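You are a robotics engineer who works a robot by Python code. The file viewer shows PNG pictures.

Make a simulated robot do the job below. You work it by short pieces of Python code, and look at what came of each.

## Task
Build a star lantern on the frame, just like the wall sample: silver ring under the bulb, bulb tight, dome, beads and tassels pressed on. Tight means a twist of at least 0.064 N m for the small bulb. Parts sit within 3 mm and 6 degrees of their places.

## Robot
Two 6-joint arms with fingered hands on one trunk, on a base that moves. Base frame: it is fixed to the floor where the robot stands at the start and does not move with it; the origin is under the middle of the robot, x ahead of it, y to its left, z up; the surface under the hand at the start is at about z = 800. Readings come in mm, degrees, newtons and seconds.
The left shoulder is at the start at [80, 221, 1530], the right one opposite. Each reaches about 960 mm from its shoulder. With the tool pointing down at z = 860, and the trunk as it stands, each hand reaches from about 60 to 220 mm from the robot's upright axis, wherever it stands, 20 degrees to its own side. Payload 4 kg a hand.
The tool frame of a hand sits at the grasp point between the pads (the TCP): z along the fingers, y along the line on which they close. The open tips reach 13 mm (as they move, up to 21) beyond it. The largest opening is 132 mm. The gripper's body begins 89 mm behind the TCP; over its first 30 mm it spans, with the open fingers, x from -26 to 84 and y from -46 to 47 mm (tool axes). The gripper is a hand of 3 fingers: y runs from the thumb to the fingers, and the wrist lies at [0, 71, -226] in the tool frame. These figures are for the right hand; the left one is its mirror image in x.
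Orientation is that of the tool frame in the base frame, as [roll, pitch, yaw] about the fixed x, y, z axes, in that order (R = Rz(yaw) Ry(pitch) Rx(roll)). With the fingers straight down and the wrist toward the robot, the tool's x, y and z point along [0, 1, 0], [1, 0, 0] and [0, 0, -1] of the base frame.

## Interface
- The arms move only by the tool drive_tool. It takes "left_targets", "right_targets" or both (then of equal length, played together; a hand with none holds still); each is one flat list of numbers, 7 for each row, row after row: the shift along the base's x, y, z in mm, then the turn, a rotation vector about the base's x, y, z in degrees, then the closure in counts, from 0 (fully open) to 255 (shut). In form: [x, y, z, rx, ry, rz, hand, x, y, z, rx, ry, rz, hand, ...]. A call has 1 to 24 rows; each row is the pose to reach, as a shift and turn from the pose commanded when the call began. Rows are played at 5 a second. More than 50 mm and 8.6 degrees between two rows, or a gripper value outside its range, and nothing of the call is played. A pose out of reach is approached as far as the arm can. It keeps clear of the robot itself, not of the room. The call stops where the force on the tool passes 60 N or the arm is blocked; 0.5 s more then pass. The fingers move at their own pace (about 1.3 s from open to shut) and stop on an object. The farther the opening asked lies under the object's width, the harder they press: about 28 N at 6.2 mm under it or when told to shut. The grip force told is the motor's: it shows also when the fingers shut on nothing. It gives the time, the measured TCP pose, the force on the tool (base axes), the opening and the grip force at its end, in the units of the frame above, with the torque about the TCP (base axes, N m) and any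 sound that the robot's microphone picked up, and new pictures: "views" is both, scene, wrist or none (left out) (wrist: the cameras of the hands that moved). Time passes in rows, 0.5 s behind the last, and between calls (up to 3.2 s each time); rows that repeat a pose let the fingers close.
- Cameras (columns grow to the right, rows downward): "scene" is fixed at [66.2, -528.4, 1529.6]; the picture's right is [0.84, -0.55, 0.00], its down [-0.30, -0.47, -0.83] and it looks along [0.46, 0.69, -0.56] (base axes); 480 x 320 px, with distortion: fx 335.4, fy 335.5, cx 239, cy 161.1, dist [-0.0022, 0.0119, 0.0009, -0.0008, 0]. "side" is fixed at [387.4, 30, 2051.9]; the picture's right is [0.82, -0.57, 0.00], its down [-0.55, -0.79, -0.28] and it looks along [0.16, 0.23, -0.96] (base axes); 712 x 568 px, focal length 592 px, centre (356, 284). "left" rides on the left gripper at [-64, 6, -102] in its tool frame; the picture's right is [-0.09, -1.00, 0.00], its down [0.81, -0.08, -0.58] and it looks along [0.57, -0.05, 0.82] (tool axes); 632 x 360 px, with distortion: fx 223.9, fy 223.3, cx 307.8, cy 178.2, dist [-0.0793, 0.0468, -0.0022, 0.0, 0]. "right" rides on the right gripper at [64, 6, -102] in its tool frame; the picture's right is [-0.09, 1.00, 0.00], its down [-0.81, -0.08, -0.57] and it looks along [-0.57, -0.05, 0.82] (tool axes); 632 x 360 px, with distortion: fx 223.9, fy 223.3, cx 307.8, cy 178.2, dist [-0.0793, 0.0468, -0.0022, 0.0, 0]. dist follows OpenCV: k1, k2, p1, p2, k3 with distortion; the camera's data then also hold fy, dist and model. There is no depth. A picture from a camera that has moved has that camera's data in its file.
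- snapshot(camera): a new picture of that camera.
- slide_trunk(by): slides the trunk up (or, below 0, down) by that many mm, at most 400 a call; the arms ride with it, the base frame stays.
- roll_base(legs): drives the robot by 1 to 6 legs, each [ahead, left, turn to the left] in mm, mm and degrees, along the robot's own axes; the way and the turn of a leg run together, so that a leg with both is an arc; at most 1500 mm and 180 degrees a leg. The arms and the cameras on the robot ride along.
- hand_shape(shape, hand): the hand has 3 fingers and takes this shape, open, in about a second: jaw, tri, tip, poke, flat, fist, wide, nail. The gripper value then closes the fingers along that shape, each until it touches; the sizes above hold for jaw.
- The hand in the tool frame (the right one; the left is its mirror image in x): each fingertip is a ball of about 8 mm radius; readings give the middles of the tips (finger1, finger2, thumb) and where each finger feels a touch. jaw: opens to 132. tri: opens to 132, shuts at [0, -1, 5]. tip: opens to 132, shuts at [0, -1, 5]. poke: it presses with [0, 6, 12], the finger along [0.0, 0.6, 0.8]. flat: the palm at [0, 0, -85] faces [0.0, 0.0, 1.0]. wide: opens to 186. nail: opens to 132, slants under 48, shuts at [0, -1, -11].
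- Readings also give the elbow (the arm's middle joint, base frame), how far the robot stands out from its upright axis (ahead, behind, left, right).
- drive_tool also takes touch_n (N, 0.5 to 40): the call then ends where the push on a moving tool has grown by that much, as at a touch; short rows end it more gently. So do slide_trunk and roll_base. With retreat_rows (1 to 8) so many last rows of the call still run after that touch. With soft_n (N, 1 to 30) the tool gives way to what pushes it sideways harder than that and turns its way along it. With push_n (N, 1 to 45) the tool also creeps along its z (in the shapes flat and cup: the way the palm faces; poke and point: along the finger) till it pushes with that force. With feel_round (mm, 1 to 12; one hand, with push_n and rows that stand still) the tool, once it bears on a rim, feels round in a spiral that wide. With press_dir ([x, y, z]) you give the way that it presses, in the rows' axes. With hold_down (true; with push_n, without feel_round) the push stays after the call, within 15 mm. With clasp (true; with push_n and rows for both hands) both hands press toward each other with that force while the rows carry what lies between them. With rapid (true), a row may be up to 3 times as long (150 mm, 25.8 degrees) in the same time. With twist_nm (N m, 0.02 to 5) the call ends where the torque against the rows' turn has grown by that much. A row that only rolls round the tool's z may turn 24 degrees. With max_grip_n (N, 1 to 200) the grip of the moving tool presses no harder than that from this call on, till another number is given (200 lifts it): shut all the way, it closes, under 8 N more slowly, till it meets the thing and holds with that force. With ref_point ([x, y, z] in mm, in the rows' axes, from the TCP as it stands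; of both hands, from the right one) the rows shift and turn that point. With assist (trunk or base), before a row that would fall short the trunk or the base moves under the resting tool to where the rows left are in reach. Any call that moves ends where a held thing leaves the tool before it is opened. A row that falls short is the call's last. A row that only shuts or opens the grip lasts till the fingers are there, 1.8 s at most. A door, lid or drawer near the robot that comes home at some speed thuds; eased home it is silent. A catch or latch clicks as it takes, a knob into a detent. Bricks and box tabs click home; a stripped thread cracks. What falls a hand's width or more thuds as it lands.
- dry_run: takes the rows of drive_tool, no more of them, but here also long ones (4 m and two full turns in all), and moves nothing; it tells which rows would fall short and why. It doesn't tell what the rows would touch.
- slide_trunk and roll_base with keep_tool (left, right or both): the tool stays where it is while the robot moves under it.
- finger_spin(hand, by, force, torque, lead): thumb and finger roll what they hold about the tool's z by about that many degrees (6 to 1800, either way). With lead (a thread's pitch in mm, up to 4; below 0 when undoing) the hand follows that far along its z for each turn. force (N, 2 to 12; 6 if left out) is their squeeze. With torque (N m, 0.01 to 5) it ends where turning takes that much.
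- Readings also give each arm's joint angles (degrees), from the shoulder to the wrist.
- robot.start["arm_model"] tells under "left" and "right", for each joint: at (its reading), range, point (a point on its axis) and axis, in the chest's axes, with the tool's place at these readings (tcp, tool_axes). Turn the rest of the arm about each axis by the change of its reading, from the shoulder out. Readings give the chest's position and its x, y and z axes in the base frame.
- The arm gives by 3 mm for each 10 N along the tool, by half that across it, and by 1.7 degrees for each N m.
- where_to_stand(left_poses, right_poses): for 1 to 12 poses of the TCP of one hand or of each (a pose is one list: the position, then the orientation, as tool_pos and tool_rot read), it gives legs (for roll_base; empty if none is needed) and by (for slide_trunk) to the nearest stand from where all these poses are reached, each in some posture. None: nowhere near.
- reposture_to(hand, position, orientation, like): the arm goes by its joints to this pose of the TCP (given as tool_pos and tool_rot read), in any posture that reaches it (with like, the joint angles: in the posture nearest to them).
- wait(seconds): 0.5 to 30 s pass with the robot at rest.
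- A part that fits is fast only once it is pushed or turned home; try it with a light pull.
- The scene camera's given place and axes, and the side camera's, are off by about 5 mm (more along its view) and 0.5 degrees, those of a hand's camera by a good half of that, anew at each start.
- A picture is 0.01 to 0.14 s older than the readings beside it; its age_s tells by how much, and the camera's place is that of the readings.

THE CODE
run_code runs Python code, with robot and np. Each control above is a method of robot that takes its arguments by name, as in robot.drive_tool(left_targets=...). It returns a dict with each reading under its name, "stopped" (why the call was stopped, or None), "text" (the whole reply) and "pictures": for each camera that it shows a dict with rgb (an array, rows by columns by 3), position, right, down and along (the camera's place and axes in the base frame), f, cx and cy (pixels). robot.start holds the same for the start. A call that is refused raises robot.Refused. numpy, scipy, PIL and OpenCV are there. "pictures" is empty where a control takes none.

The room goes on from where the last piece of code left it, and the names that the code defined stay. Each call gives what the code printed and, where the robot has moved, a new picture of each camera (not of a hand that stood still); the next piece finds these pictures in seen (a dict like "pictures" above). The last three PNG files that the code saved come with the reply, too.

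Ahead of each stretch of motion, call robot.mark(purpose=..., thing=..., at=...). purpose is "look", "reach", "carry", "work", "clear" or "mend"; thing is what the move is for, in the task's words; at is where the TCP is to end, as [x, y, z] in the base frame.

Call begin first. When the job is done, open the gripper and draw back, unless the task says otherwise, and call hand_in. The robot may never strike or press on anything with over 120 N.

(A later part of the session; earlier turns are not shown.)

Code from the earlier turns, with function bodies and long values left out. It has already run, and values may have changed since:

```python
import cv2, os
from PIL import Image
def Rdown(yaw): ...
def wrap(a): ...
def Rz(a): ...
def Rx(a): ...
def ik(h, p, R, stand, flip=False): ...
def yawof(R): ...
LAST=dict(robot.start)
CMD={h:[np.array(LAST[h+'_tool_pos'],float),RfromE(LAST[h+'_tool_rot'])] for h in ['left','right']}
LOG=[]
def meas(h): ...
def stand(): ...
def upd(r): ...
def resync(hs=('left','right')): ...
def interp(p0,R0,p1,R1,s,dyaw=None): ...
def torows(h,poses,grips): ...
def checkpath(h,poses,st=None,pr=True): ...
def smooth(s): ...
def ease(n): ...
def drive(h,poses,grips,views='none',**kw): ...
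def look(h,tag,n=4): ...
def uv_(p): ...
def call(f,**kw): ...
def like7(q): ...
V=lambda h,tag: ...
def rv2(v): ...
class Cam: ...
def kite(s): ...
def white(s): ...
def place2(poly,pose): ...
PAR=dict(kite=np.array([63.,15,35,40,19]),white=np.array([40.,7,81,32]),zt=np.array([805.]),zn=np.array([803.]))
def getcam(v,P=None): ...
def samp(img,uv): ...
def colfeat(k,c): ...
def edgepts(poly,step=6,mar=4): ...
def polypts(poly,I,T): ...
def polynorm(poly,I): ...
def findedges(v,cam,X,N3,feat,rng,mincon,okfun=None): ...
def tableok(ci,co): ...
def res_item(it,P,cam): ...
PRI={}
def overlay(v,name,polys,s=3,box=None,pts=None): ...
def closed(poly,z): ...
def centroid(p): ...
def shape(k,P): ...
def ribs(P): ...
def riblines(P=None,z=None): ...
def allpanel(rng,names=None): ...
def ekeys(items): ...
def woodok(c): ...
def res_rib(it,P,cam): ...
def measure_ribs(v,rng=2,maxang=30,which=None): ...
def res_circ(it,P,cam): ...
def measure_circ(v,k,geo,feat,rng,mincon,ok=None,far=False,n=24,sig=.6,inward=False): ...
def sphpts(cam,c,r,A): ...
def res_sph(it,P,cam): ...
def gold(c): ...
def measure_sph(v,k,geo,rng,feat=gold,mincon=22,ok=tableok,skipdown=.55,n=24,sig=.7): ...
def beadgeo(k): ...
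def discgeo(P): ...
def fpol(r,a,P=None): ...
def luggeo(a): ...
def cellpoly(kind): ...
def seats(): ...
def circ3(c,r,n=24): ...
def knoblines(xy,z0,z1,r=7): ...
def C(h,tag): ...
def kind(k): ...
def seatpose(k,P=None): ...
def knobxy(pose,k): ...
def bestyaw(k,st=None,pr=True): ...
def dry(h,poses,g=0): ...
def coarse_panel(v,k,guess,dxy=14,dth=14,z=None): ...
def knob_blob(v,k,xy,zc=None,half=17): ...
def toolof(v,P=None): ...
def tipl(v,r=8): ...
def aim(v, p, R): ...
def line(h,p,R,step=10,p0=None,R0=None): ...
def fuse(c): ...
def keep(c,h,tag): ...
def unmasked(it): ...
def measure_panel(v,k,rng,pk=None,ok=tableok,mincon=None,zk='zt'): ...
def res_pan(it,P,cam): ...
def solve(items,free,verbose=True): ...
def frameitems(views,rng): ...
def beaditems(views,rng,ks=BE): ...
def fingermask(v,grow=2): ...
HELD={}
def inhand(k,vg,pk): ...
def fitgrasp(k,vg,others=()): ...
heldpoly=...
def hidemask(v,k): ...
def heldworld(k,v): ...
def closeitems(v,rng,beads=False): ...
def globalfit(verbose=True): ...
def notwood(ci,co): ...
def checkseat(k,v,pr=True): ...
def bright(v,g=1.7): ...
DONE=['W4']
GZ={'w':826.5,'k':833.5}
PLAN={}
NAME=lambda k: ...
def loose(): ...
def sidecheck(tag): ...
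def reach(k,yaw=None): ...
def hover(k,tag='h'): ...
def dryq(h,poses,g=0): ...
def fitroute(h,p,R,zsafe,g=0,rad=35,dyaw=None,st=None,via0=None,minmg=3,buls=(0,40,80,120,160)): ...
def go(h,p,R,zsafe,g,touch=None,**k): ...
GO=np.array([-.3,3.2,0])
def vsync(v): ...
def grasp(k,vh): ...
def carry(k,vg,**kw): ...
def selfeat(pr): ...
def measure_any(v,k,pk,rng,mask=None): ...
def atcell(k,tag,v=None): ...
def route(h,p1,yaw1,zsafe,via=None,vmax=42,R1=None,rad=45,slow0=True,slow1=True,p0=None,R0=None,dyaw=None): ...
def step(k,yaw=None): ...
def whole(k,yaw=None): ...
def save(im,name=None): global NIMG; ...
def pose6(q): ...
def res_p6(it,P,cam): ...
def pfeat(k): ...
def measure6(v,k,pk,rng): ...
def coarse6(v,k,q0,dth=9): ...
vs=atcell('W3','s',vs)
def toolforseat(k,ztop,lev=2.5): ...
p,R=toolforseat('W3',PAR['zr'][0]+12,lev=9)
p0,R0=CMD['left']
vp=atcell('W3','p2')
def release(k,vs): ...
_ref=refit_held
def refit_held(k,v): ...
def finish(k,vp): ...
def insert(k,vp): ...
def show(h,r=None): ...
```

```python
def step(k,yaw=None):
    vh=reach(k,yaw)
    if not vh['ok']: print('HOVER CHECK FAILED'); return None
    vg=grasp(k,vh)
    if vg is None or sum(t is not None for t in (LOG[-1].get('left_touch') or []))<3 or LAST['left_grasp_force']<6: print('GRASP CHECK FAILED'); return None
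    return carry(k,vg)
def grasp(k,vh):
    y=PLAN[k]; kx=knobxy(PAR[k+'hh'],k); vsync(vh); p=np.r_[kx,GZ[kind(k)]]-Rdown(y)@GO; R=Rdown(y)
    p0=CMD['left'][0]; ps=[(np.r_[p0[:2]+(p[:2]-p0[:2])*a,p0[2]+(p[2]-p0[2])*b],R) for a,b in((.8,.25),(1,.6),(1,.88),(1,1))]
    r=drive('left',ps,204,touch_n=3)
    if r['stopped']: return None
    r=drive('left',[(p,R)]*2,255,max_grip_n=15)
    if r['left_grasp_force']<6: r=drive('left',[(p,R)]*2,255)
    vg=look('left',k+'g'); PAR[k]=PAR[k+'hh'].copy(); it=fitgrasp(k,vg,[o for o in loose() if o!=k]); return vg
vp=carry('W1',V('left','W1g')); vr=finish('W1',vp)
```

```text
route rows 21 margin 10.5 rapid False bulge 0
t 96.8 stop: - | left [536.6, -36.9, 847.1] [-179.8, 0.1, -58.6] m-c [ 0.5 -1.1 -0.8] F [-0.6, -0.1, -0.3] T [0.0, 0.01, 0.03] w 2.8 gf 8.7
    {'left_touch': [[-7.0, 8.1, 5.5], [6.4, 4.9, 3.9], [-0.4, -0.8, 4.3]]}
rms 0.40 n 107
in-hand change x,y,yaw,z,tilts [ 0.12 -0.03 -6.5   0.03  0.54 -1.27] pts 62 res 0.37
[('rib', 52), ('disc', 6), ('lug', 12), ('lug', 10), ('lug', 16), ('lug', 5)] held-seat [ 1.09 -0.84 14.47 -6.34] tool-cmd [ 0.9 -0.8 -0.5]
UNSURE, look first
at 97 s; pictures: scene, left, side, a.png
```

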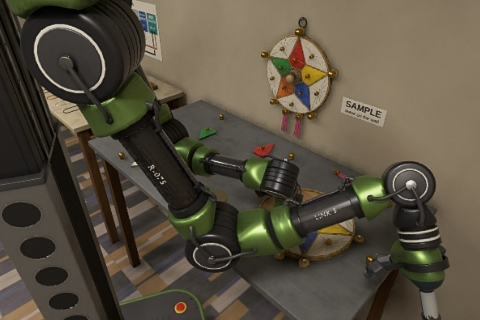

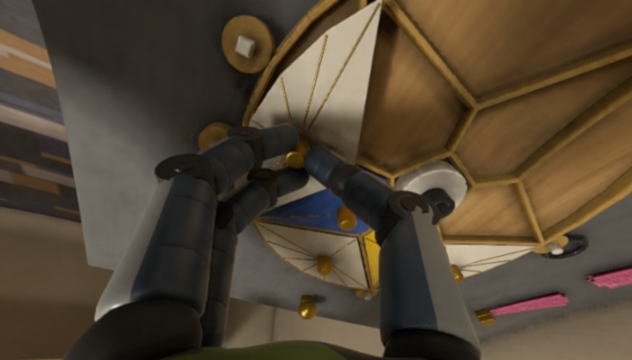

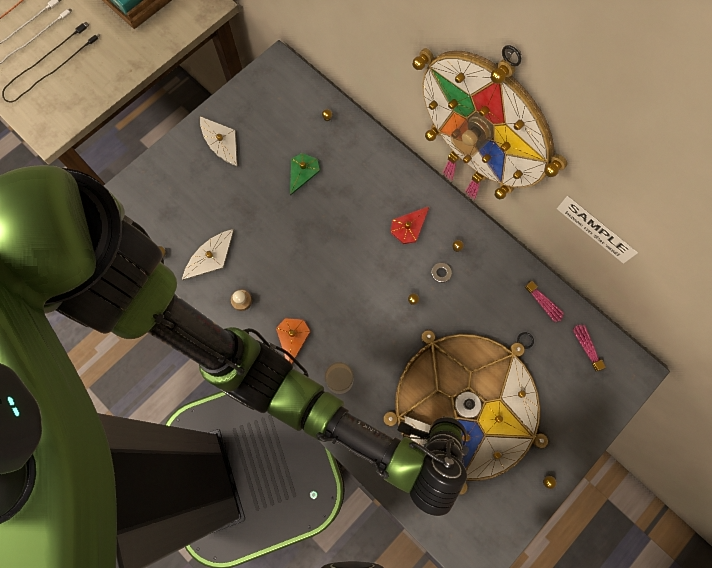

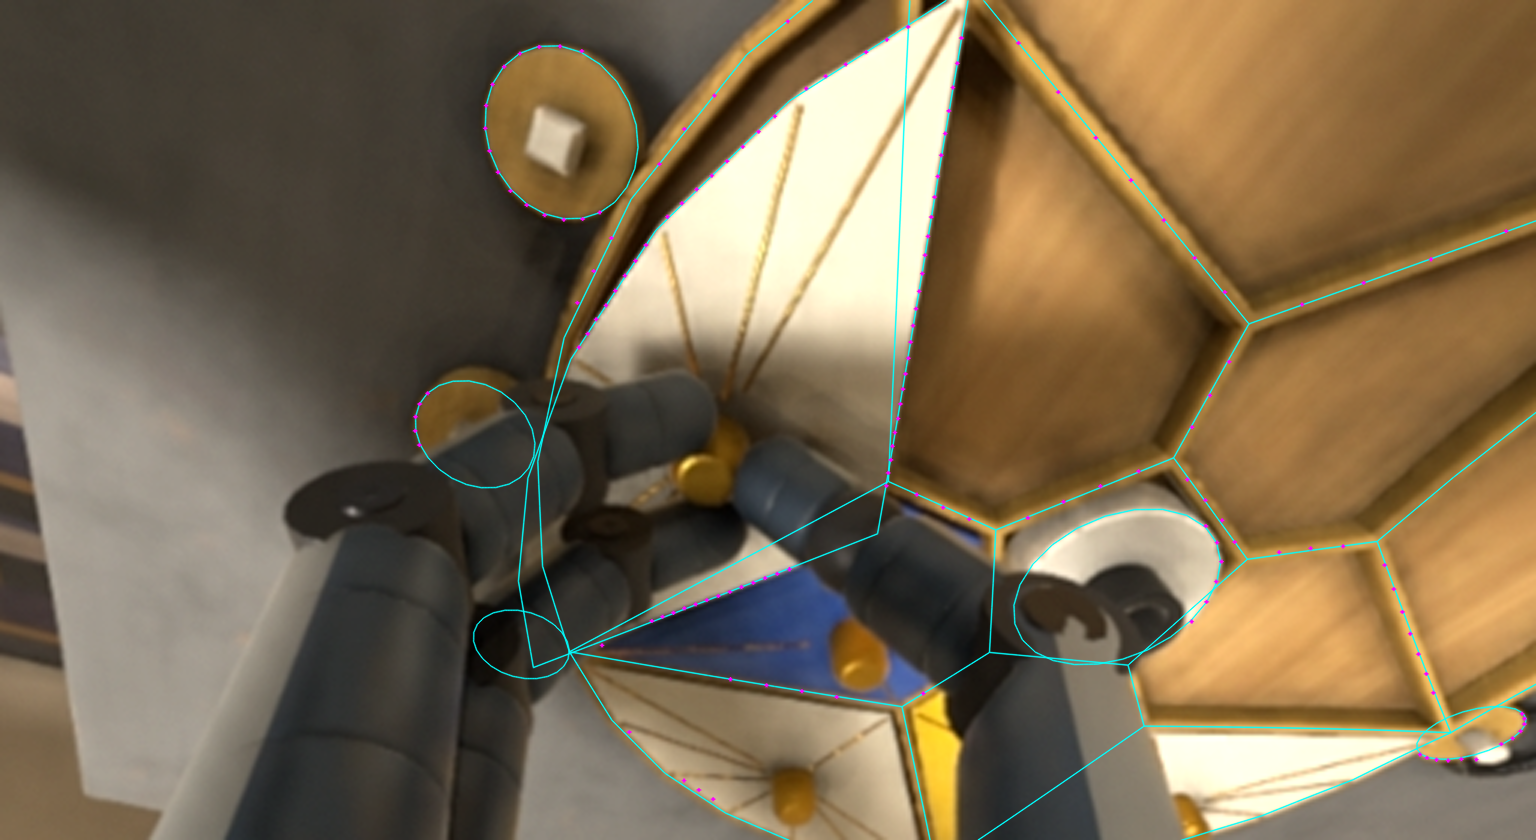

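```python
GZ['w']=825.0; GO=np.array([.3,3.2,0])
o,Rr=HELD['W1']; HELD['W1']=(o,Rz(0.5)@Rr)
print(ik('left',*toolforseat('W1',826),stand()))
vs=insert('W1',vp)
if vs['ok']: vr=release('W1',vs)
```

```text
(array([ -49.42954272,   19.65619187,   76.03351399,  -39.96908457,
       -102.5638411 ,  -83.82906413]), np.float64(12.436158902233998), array([ 332.24147209,  231.85925968, 1070.83425772]))
t 98.8 stop: stopped in row 6 (left hand): the force on the tool changed by as much | left [535.7, -35.7, 833.6] [179.8, 0.0, -52.1] m-c [0. 0. 0.] F [-0.4, 0.5, 0.4] T [-0.06, 0.02, 0.01] w 2.5 gf 9.3
    {'left_touch': [[-6.8, 9.2, 4.1], [6.0, 4.6, 4.3], [0.3, -0.8, 3.3]]}
rms 0.45 n 103
in-hand change x,y,yaw,z,tilts [-0.31 -0.37 -7.25 -0.17 -0.42  0.46] pts 64 res 0.29
[('rib', 49), ('disc', 5), ('lug', 11), ('lug', 9), ('lug', 17), ('lug', 6)] held-seat [ 0.17 -0.45  0.99 -0.51] tool-cmd [0.7 0.6 0.4]
touchdown over pick height 8.2
t 100.3 stop: - | left [535.9, -34.3, 833.4] [179.8, 0.0, -52.1] m-c [ 0.2  1.4 -1. ] F [-0.4, 0.4, -0.3] T [-0.02, 0.0, 0.0] w 28.5 gf 0.2
W1 SEAT error xy,yaw, top over ribs, tilts [-0.51  0.69 -0.41  0.95 -0.1   0.47] 73 res 0.19
at 100 s; pictures: scene, left, side, a.png, b.png
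```

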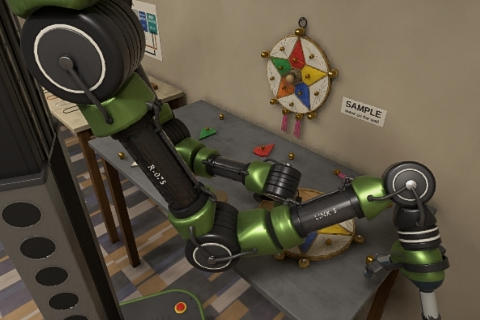

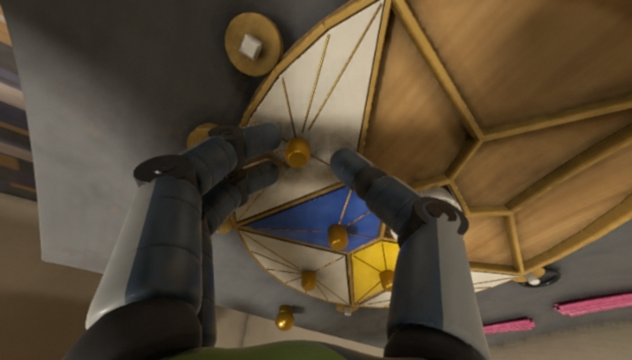

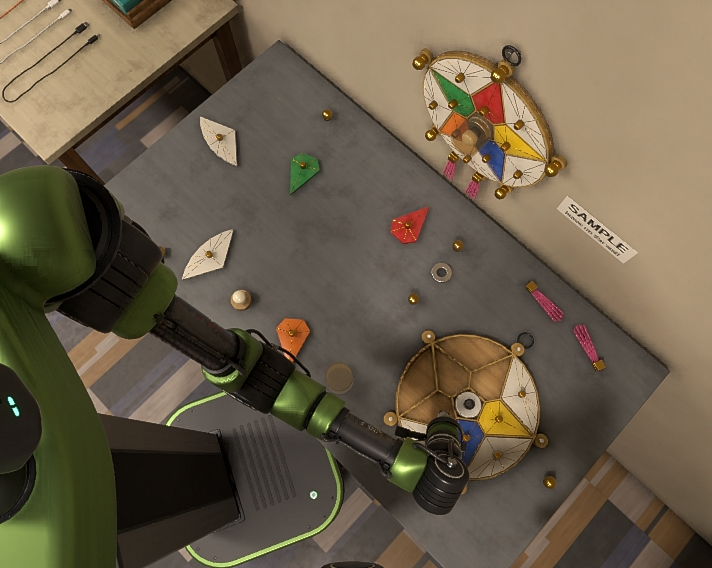

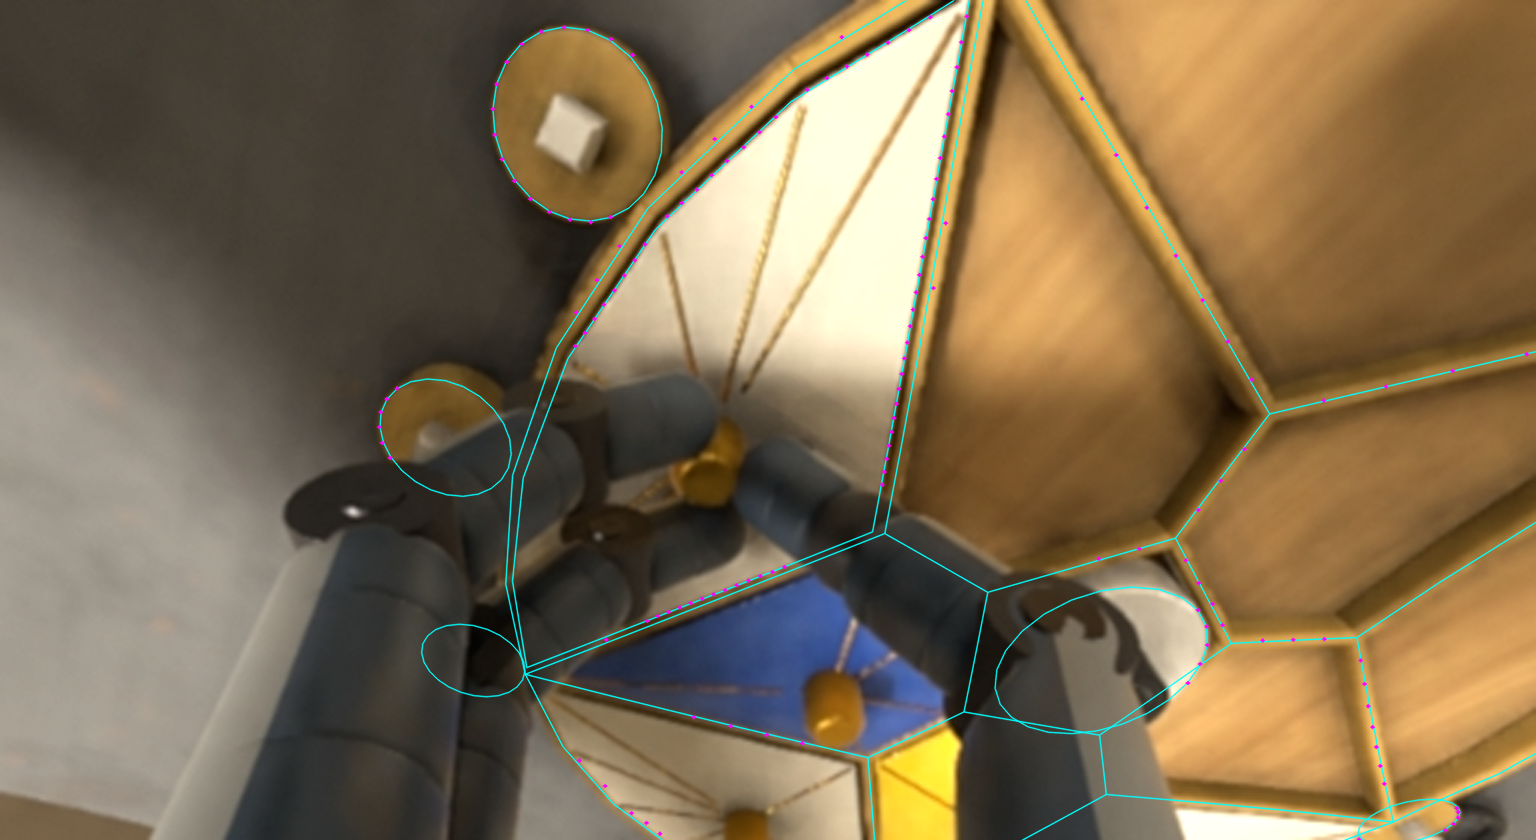

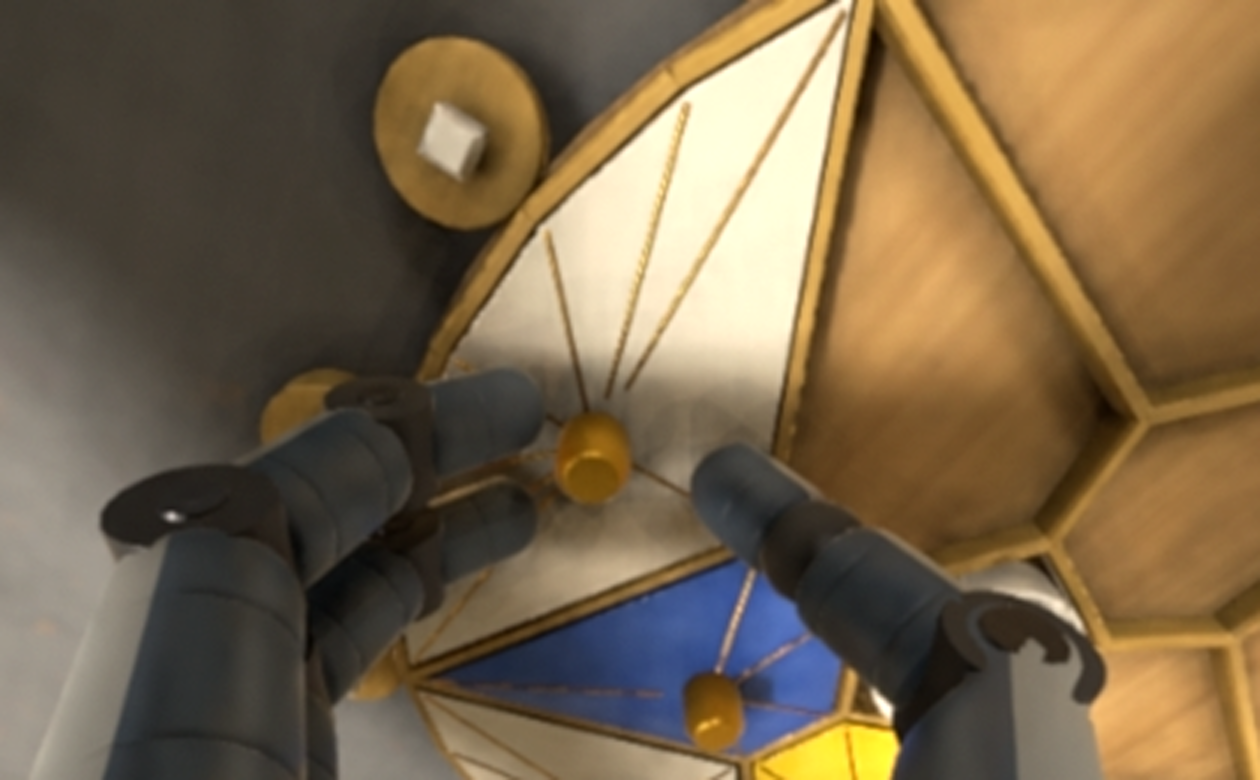

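```python
_ov=overlay; PEND={}
def overlay(v,name,polys,s=3,box=None,pts=None):
    im=_ov(v,None,polys,s,box,pts)
    if name: PEND[name]=im
    return im
def flush(*names,scale=1.):
    for n_ in names or list(PEND):
        im=PEND[n_]; Image.fromarray(cv2.resize(im,None,fx=scale,fy=scale,interpolation=cv2.INTER_AREA) if scale!=1 else im).save(n_)
    PEND.clear()
def panel(k,yaw=None):
    vr=whole(k,yaw)
    if k in DONE and vr['ok']: flush('b.png',scale=.6); return True
    flush(); return False
panel('red',-58)
```

```text
red d 1 best -60 margin 25.4 ok range (np.int64(-80), np.int64(-14))
route rows 15 margin 9.2 rapid False bulge 0
t 104.3 stop: - | left [775.7, 374.7, 856.1] [180.0, -0.2, -57.9] m-c [ 0.4 -1.2  1.6] F [0.7, 0.5, 0.5] T [0.02, 0.02, 0.01] w 28.0 gf 0.0
score 54 pts 34 shift vs known [ 0.52 -0.06 -0.19] e [-0.    0.27 -0.55  0.12 -0.03  0.05] knob in tool [-0.5  2.1 23.9] tool-cmd [-0.  -1.3  1.9]
t 105.8 stop: - | left [778.2, 377.1, 831.3] [180.0, -0.2, -58.0] m-c [ 2.4  1.2 -1.2] F [0.0, -0.1, -0.1] T [0.0, 0.0, 0.03] w 28.0 gf 0.1
t 107.3 stop: - | left [778.1, 377.2, 831.2] [180.0, -0.2, -57.9] m-c [ 2.3  1.3 -1.3] F [-0.15, -0.24, 0.12] T [-0.02, -0.01, 0.0] w 3.2 gf 14.7
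    {'left_touch': [[-7.0, 6.9, 5.2], [6.5, 4.9, 5.0], [-0.4, -4.8, 4.3]]}
redg [781.27 375.08   7.28] +- [0.3  0.31 0.42]
e_leftredg [-0.2  -0.8  -0.63  0.    0.02 -0.01] +- [0.38 0.35 0.31 0.09 0.08 0.08]
rms 0.48 n 61
in hand [ 2.53 -2.62 22.28] yaw rel 65.23
route rows 14 margin 24.1 rapid False bulge 0
t 111.3 stop: - | left [705.4, -1.2, 854.6] [180.0, -0.3, -54.2] m-c [-2.9 -0.2  1.3] F [0.1, -0.1, -0.3] T [-0.03, 0.0, -0.01] w 3.7 gf 14.6
    {'left_touch': [[-6.2, 6.6, 5.6], [6.3, 5.3, 4.4], [0.1, -2.7, 3.2]]}
rms 0.55 n 73
in-hand change x,y,yaw,z,tilts [ 0.89  0.33  1.61  0.1  -0.   -0.96] pts 32 res 0.64
[('rib', 49), ('disc', 18)] held-seat [-1.71  0.19 18.22  1.63] tool-cmd [-2.7 -0.   3.1]
UNSURE, look first
at 111 s; pictures: scene, left, side, a.png
```

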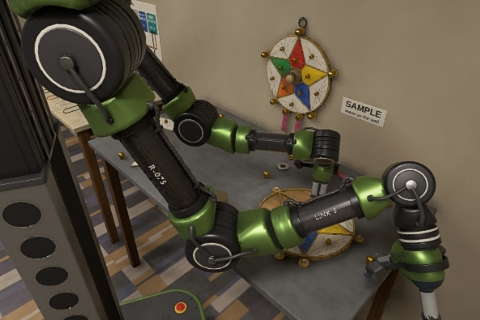

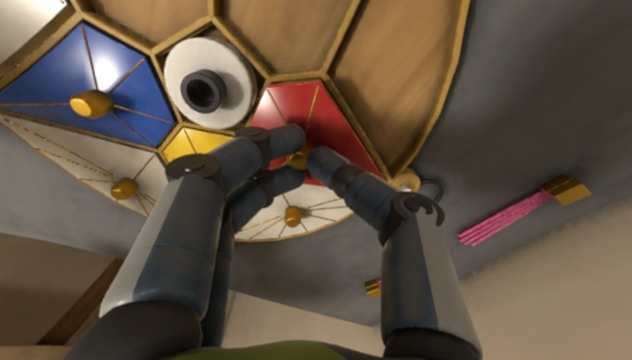

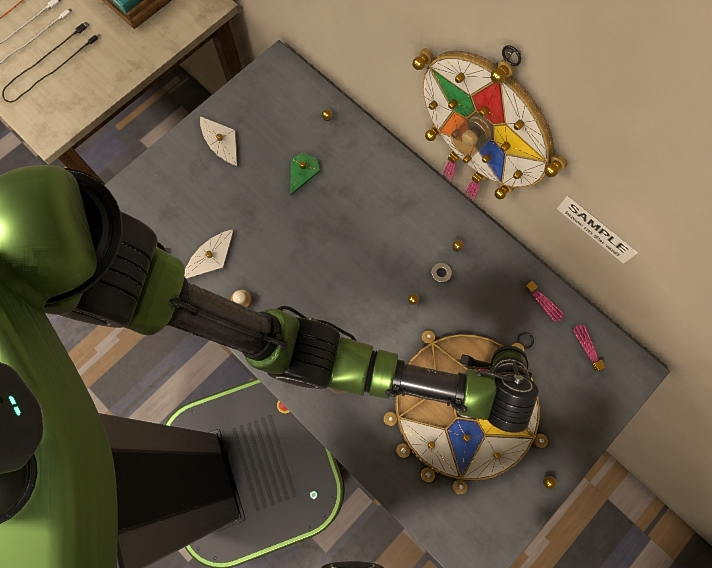

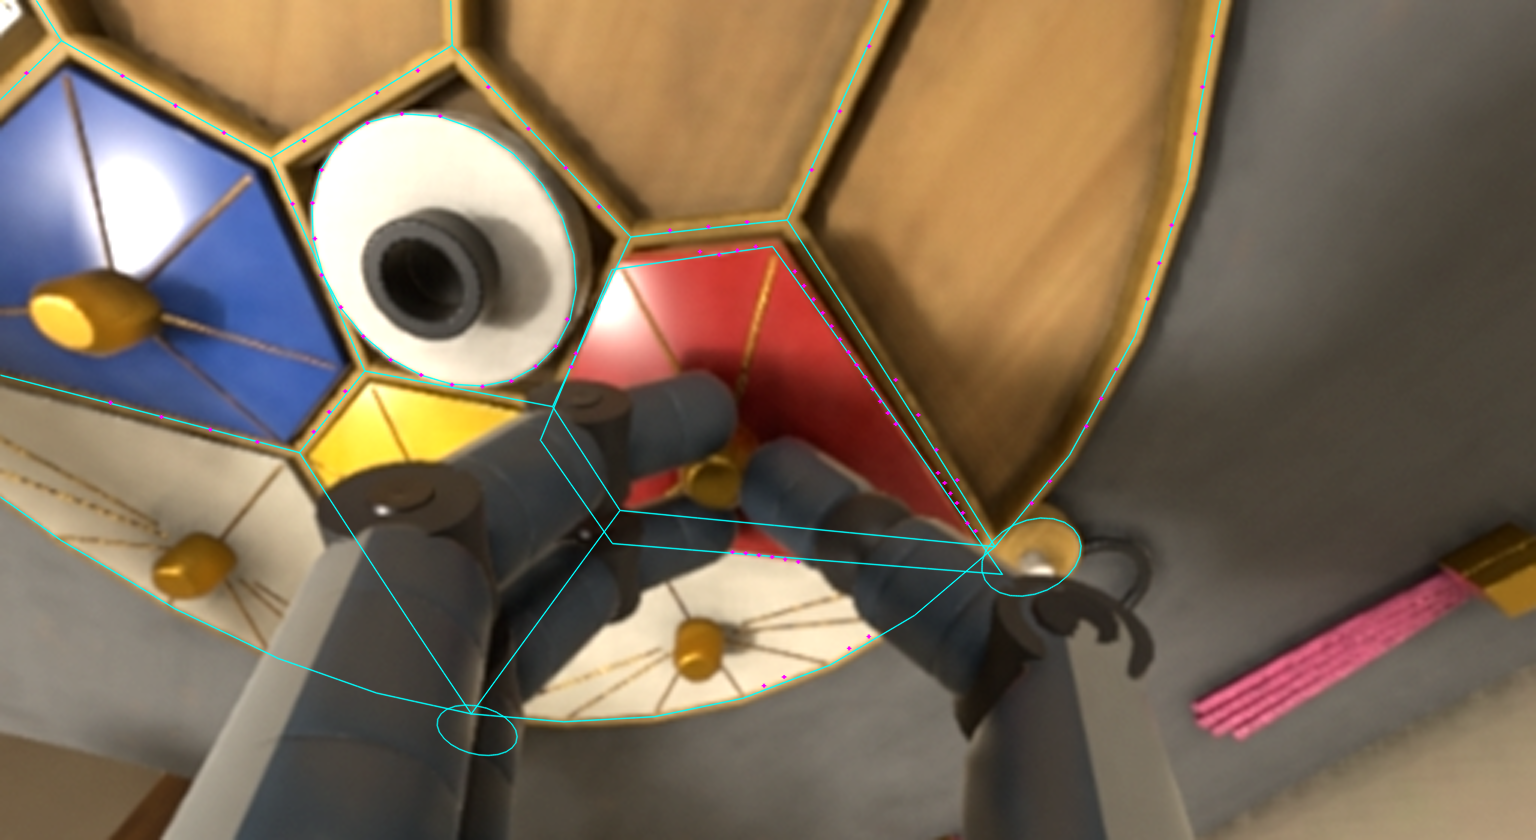

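```python
def woodok(c): return (c[...,0]>c[...,2]*1.65)&(c[...,0]>=c[...,1]*1.1)&(c[...,0]<c[...,1]*1.75)&(c[...,0]<c[...,2]*4.2+12)
vp=atcell('red','p',V('left','redp'))
if vp['res']<.8 and abs(vp['err'][3])<3:
    vs=insert('red',vp)
    if vs['ok']: vr=release('red',vs); flush('b.png',scale=.6)
flush()
```

```text
rms 0.46 n 65
in-hand change x,y,yaw,z,tilts [ 0.89  0.33  1.61  0.09  0.02 -0.94] pts 32 res 0.64
[('rib', 41), ('disc', 18)] held-seat [-1.74  0.12 18.04  1.63] tool-cmd [-2.7 -0.1  2.9]
t 112.8 stop: stopped in row 5 (left hand): the force on the tool changed by as much | left [707.1, 0.1, 841.7] [179.7, 0.2, -55.5] m-c [0. 0. 0.] F [0.3, -2.1, -0.7] T [-0.03, 0.03, -0.02] w 3.6 gf 15.0
    {'left_touch': [[-7.1, 6.8, 5.6], [7.0, 4.1, 5.9], [0.5, -2.7, 3.7]]}
rms 0.35 n 55
in-hand change x,y,yaw,z,tilts [-0.42 -0.64  1.07  0.49 -2.4  -2.58] pts 36 res 0.28
[('rib', 32), ('disc', 17)] held-seat [-0.95  0.46  6.07 -0.25] tool-cmd [0.8 0.  2.2]
touchdown over pick height 12.6
at 113 s; pictures: scene, left, side, a.png
```

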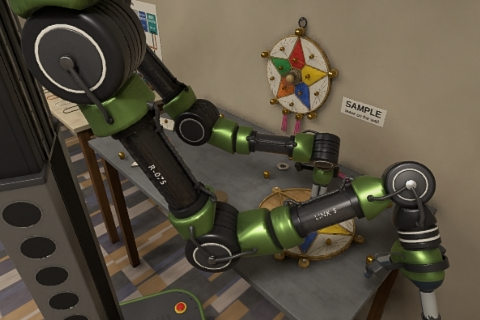

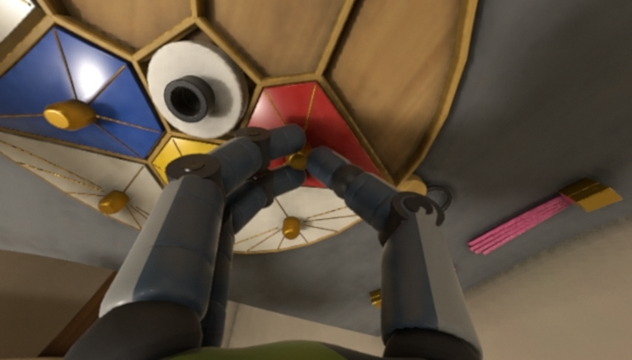

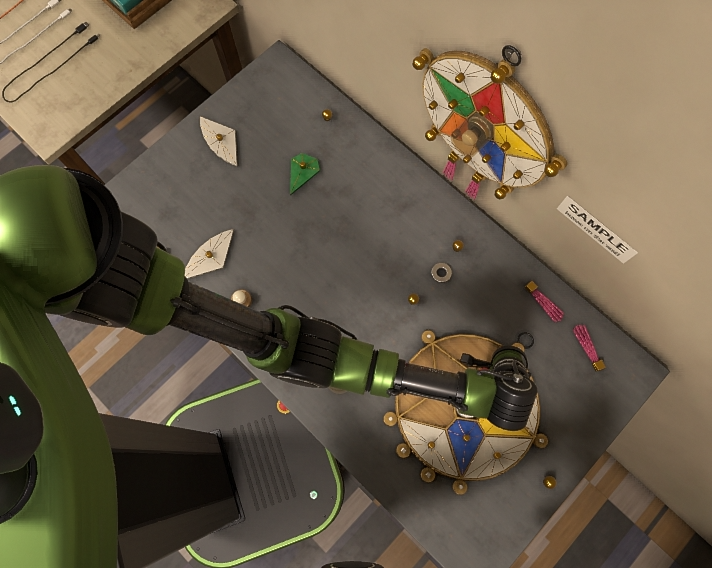

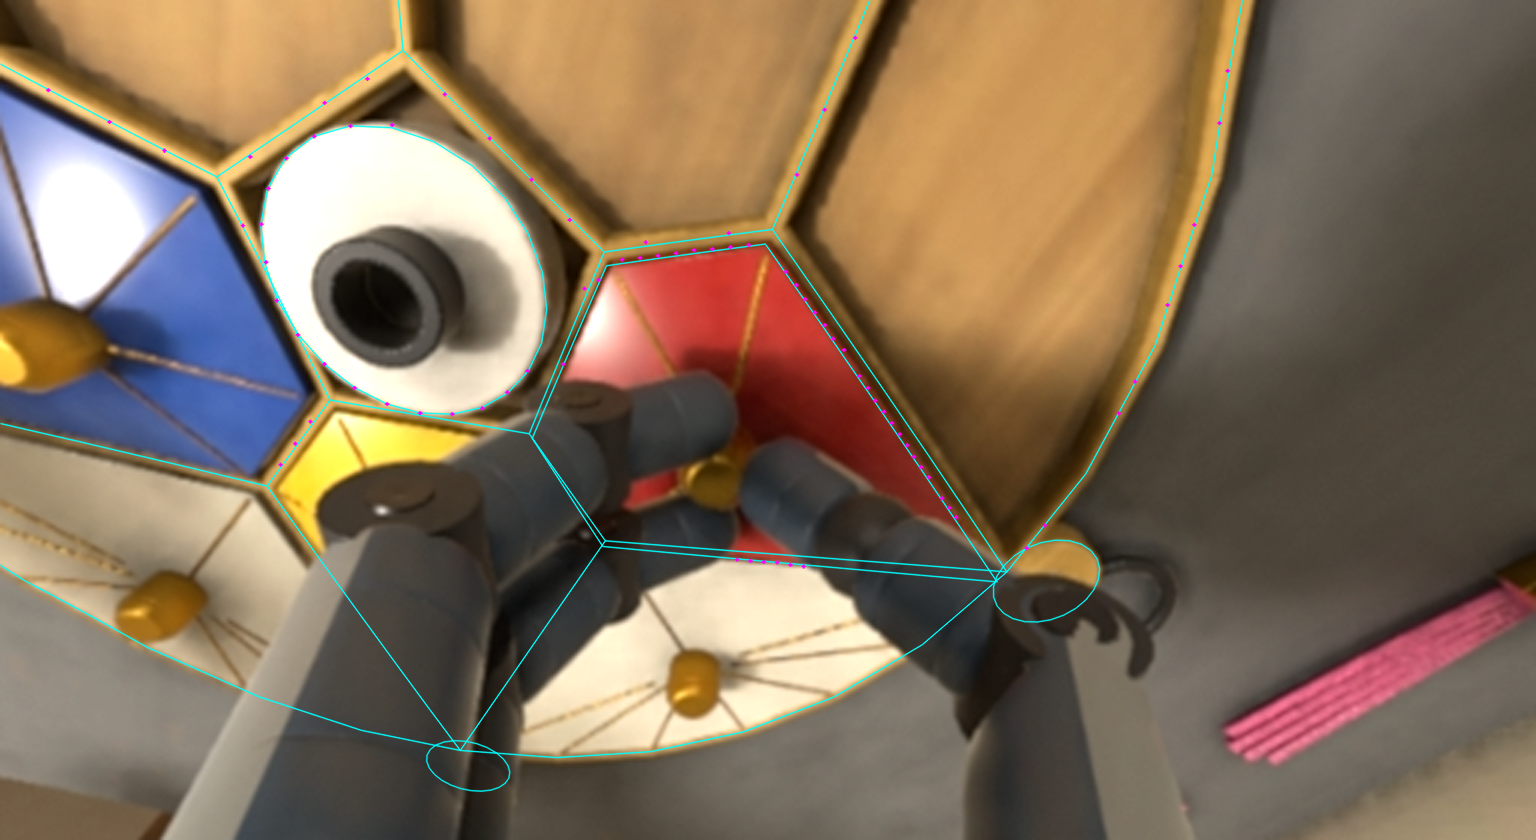

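```python
vg=V('left','redg');vp=V('left','redp');vs=V('left','reds')
def gam(v,g=.6): w=dict(v); w['rgb']=(255*(v['rgb']/255.)**g).astype(np.uint8); return w
im=np.vstack([np.hstack([_ov(gam(x),None,[],5,(230,65,410,205)) for x in (vg,vp)]),np.hstack([_ov(gam(vs),None,[],5,(230,65,410,205)),_ov(gam(vs),None,[heldpoly('red',vs),heldpoly('red',vs,-8)],5,(230,65,410,205))])]); save(im,'a.png')
print(LOG[-1]['left_wrist_force'],LOG[-1]['left_ft_torque'])
```

```text
[0.3, -2.1, -0.7] [-0.03, 0.03, -0.02]
at 113 s; pictures: a.png
```

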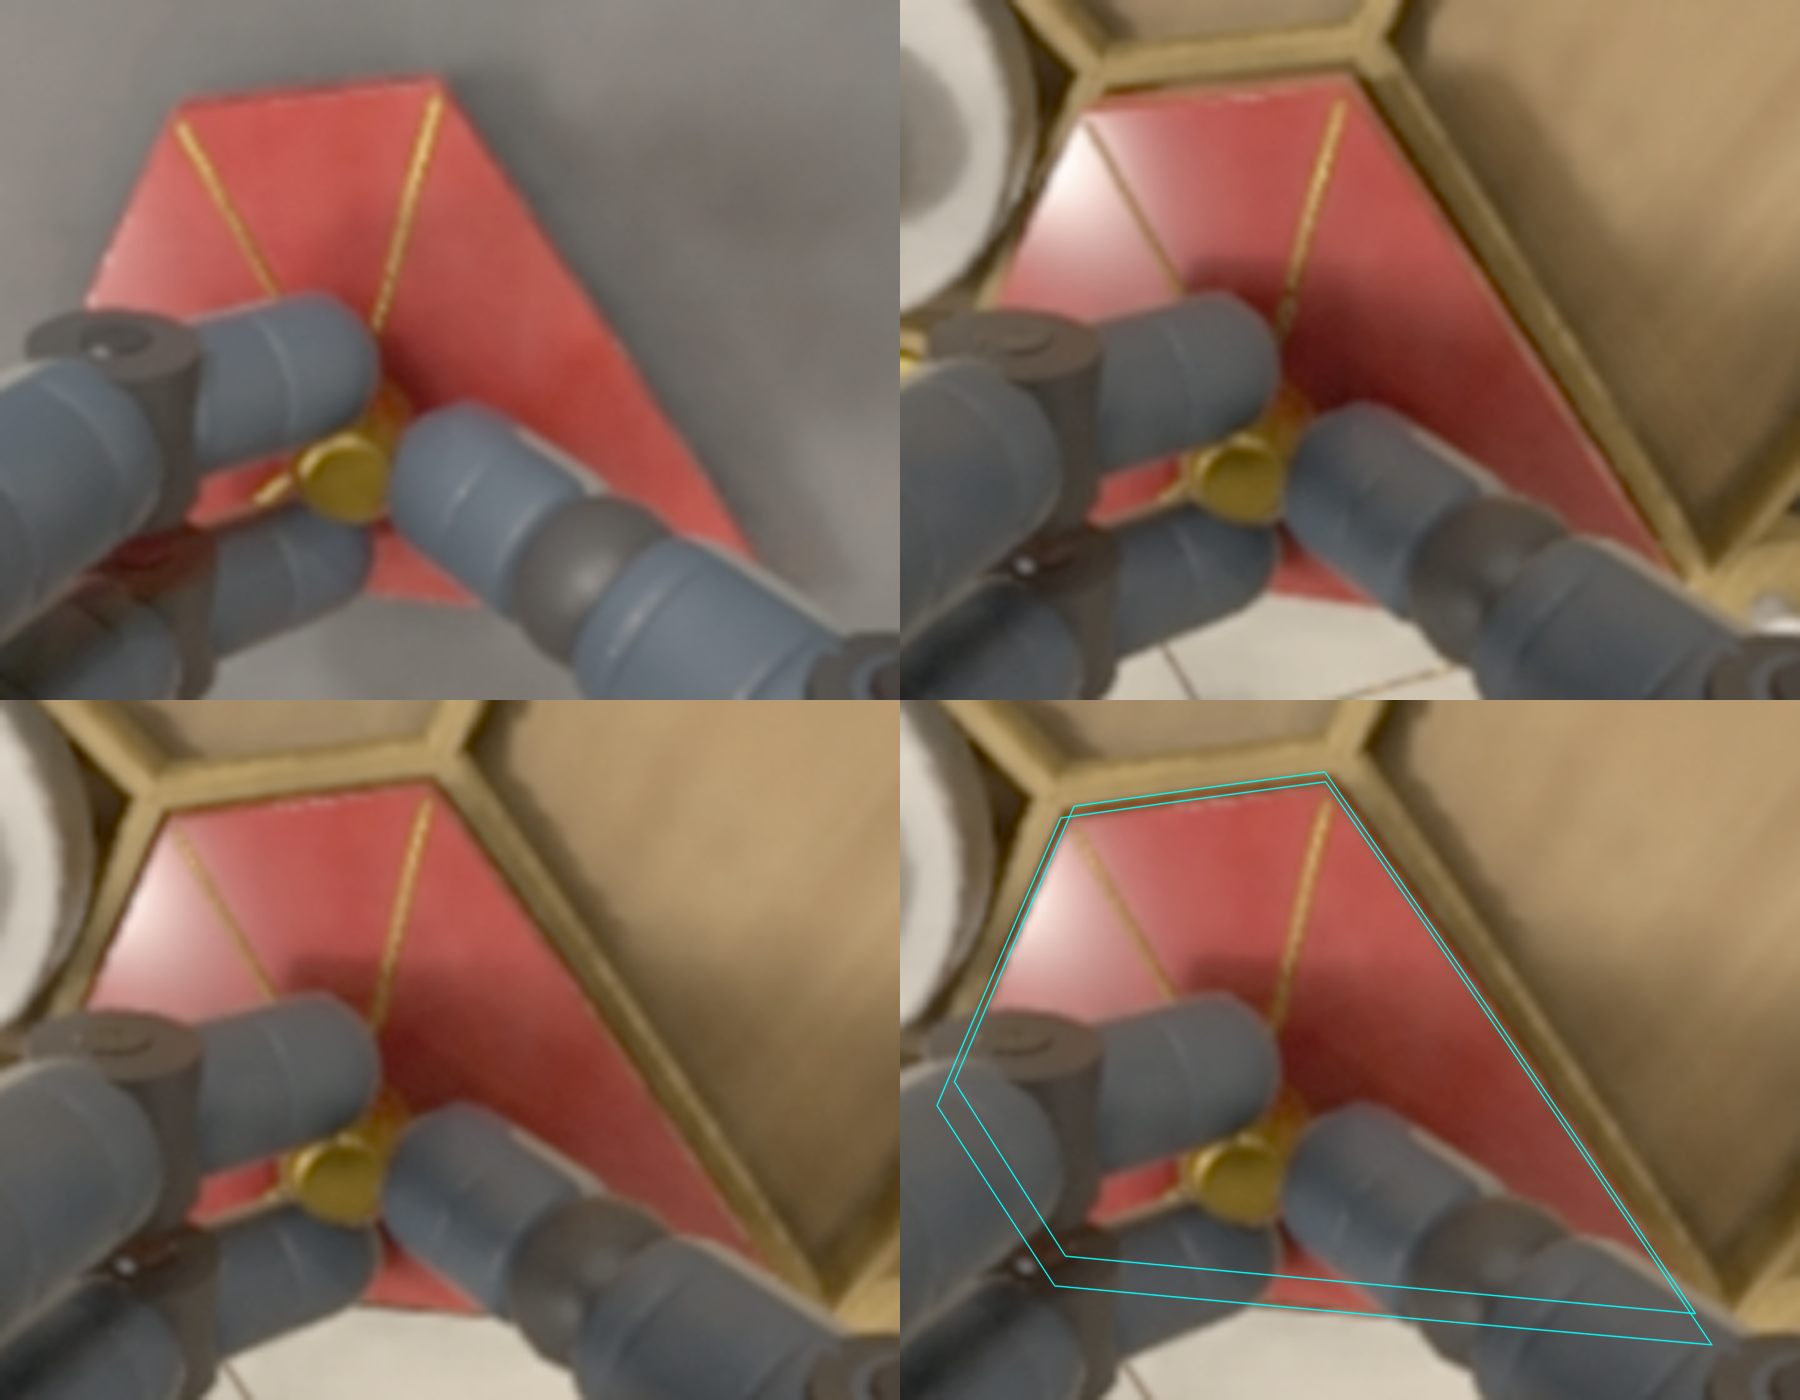

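```python
def nudge(k,dxy,down=7,tag='s2'):
    p0,R=CMD['left']; p=p0+[dxy[0],dxy[1],-.5]
    r=drive('left',[(p,R)]+line('left',p-[0,0,down],R,2.5,p,R),255,touch_n=3)
    v=atcell(k,tag); dz=toolof(v)[0][2]-toolof(V('left',k+'g'))[0][2]; print('touchdown over pick height',round(dz,1)); v['ok']=dz<9.8 and v['err'][2]<3.2; return v
vs=nudge('red',(-.1,-1.1))
if vs['ok']: vr=release('red',vs); flush('b.png',scale=.6)
flush()
```

```text
t 114.4 stop: stopped in row 4 (left hand): the force on the tool changed by as much | left [709.9, -1.5, 838.5] [179.7, 0.3, -55.5] m-c [0. 0. 0.] F [0.6, 1.0, 1.2] T [-0.03, 0.06, -0.02] w 3.8 gf 14.7
    {'left_touch': [[-6.3, 6.7, 5.5], [6.1, 4.8, 4.9], [-0.9, -3.4, 3.9]]}
rms 0.41 n 63
in-hand change x,y,yaw,z,tilts [-1.43 -0.78  0.65  0.23  0.05  0.64] pts 42 res 0.34
[('rib', 40), ('disc', 17)] held-seat [-0.84 -1.28  1.1  -0.77] tool-cmd [-0.9 -0.   0.7]
touchdown over pick height 7.9
t 115.7 stop: - | left [707.8, -0.5, 840.4] [179.8, 0.3, -55.5] m-c [-2.1  1.   1.1] F [0.0, -0.3, -0.3] T [0.0, -0.03, 0.02] w 27.5 gf 0.1
red SEAT error xy,yaw, top over ribs, tilts [-1.06  0.67 -1.09  3.1   0.56  1.69] 49 res 0.38
at 116 s; pictures: scene, left, side, b.png
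```

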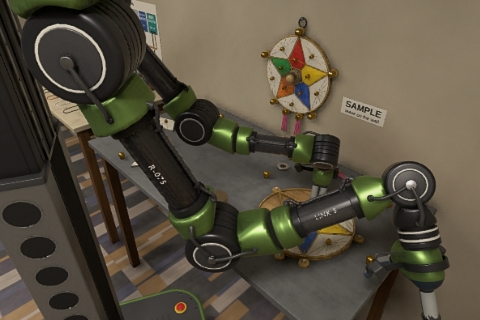

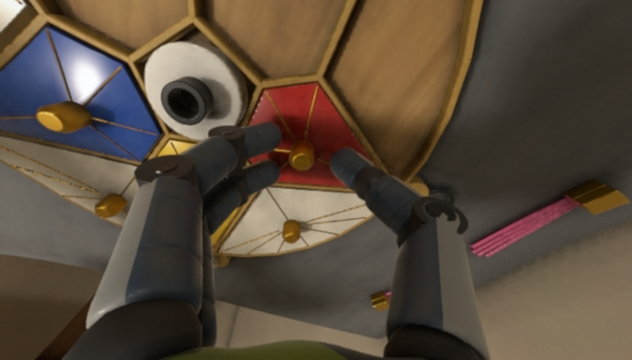

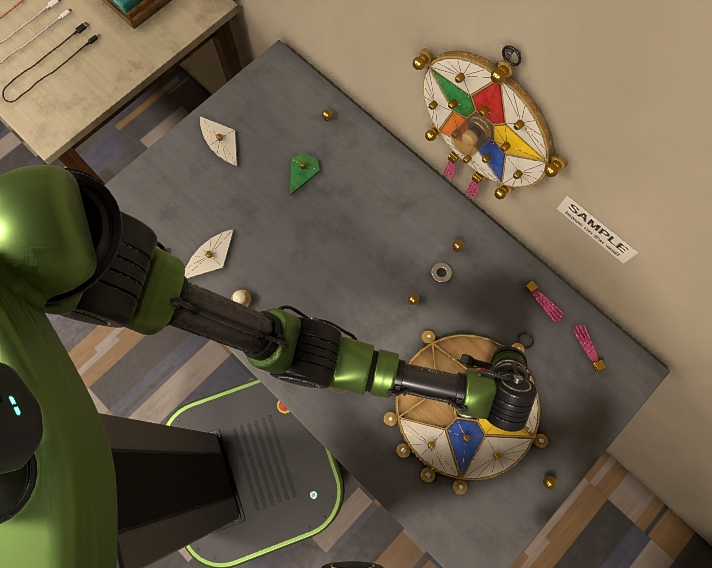

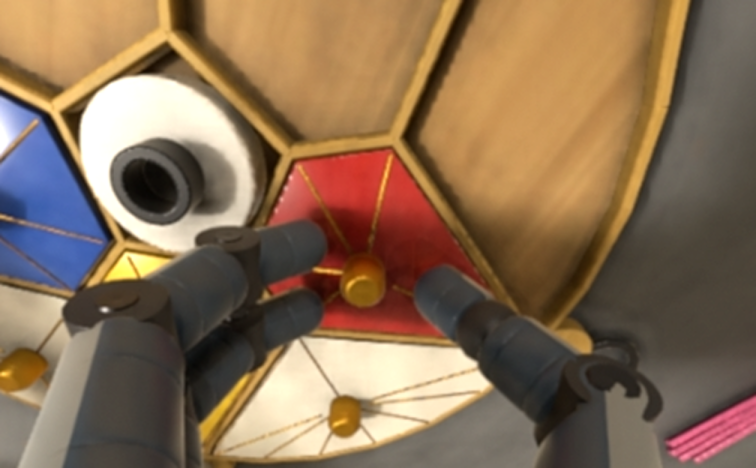

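```python
_m6=measure6
def measure6(v,k,pk,rng):
    it=_m6(v,k,pk,rng)
    if it is not None:
        if pk.endswith('s'): it['w']=it['w']*0
        elif k[0]!='W': it['w']=it['w']*2
    return it
ZC=[895]
def carry(k,vg,**kw):
    vsync(vg); p,R=toolforseat(k,PAR['zr'][0]+14)
    robot.mark(purpose='carry',thing=NAME(k),at=[float(p[0]),float(p[1]),float(p[2]-13)])
    r=go('left',p,R,ZC[0],255,rad=30,**kw); return atcell(k,'p')
def insert(k,vp):
    vsync(vp); p,R=toolforseat(k,PAR['zr'][0]+10); p0,R0=CMD['left']; big=abs(vp['err'][3])>1.5 or np.hypot(*vp['err'][:2])>2
    ps=([(np.r_[p[:2],(p0[2]+p[2])/2],R)] if big else [])+[(p,R)]+line('left',p-[0,0,12],R,3.1,p,R)
    r=drive('left',ps,255,touch_n=3.5)
    v=atcell(k,'s'); dz=toolof(v)[0][2]-toolof(V('left',k+'g'))[0][2]; print('touchdown over pick height',round(dz,1)); v['ok']=dz<9.8 and v['err'][2]<3.2
    return v
def finish(k,vp):
    if np.abs(vp['err'][[0,1]]).max()>3.8 or abs(vp['err'][3])>7 or vp['res']>.7 or vp['npts']<25: print('UNSURE, look first'); return vp
    vs=insert(k,vp)
    if not vs['ok']: print('NOT SEATED'); return vs
    return release(k,vs)
def reach(k,yaw=None,zs=885):
    y,d=bestyaw(k); y=y if yaw is None else yaw; PLAN[k]=y; tgt=np.r_[knobxy(PAR[k],k),GZ[kind(k)]]-Rdown(y)@GO
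    robot.mark(purpose='reach',thing=NAME(k),at=[float(x) for x in tgt])
    go('left',tgt+[0,0,22],Rdown(y),zs,204)
    return hover(k)
ZC[0]=908
panel('orange',-42)
```

```text
orange d -75 best -38 margin 11.1 ok range (np.int64(-54), np.int64(-26))
route rows 14 margin 11.1 rapid False bulge 0
t 119.7 stop: - | left [428.1, 315.8, 854.5] [180.0, 0.0, -42.3] m-c [ 0.3 -2.5  0. ] F [-0.9, 0.6, -0.1] T [0.04, 0.0, 0.01] w 27.2 gf 0.1
score 53 pts 35 shift vs known [ 0.24  0.06 -0.04] e [-0.26  0.26 -0.12  0.02  0.02  0.03] knob in tool [-0.7  1.7 21.8] tool-cmd [-0.  -1.6 -0.2]
t 121.1 stop: - | left [429.8, 319.1, 832.4] [180.0, 0.1, -42.3] m-c [ 1.7  0.8 -0.1] F [0.0, -0.5, -0.7] T [0.03, 0.0, -0.01] w 27.2 gf 0.0
t 122.7 stop: - | left [429.8, 319.1, 832.3] [180.0, 0.0, -42.3] m-c [ 1.7  0.8 -0.2] F [0.06, 0.12, -0.19] T [0.01, 0.01, -0.03] w 4.7 gf 14.6
    {'left_touch': [[-6.3, 7.1, 4.9], [5.9, 6.7, 4.7], [-0.3, -3.0, 4.3]]}
orangeg [ 424.23  311.22 -129.96] +- [0.63 0.5  0.23]
e_leftorangeg [ 0.26  0.21 -0.6   0.01 -0.01  0.03] +- [0.68 0.54 0.35 0.1  0.07 0.08]
rms 0.34 n 55
in hand [ 0.35  9.56 22.76] yaw rel -87.7
route rows 15 margin 10.2 rapid False bulge 0
t 127.0 stop: - | left [582.1, 12.6, 853.5] [-179.8, -0.2, -117.1] m-c [-2.5  1.8  0.7] F [1.5, -0.6, -0.9] T [-0.02, 0.0, 0.0] w 5.4 gf 15.2
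    {'left_touch': [[-5.6, 7.0, 4.9], [7.3, 7.9, 4.2], [0.5, -1.8, 4.0]]}
rms 0.35 n 100
in-hand change x,y,yaw,z,tilts [ 0.27 -1.2   0.88 -0.16 -0.4  -3.26] pts 31 res 0.64
[('rib', 28), ('disc', 16), ('lug', 12), ('lug', 13), ('lug', 12), ('lug', 13)] held-seat [-2.42 -0.99 14.4   0.96] tool-cmd [-2.7  0.3  0.6]
t 128.9 stop: stopped in row 6 (left hand): the force on the tool changed by as much | left [586.6, 11.4, 839.2] [177.0, -1.2, -118.1] m-c [0. 0. 0.] F [-0.4, -0.1, 0.9] T [0.05, 0.01, 0.01] w 5.9 gf 15.1
    {'left_touch': [[-6.3, 6.8, 4.5], [7.6, 7.9, 4.2], [0.6, -2.1, 2.4]]}
rms 0.37 n 90
in-hand change x,y,yaw,z,tilts [ 0.21 -1.43  0.31  0.24 -0.17  1.69] pts 27 res 0.28
[('rib', 25), ('disc', 10), ('lug', 14), ('lug', 12), ('lug', 12), ('lug', 11)] held-seat [ 1.25 -1.02  1.05 -0.72] tool-cmd [ 0.3 -0.4 -0.2]
touchdown over pick height 7.3
t 130.2 stop: - | left [586.2, 11.6, 839.7] [177.0, -1.2, -118.1] m-c [-0.4  0.2 -0.3] F [0.1, -0.2, -1.0] T [0.02, 0.0, -0.02] w 27.2 gf 0.1
orange SEAT error xy,yaw, top over ribs, tilts [ 1.53  1.89 -0.17  4.79 -0.    0.14] 54 res 0.18
at 130 s; pictures: scene, left, side, a.png, b.png
```

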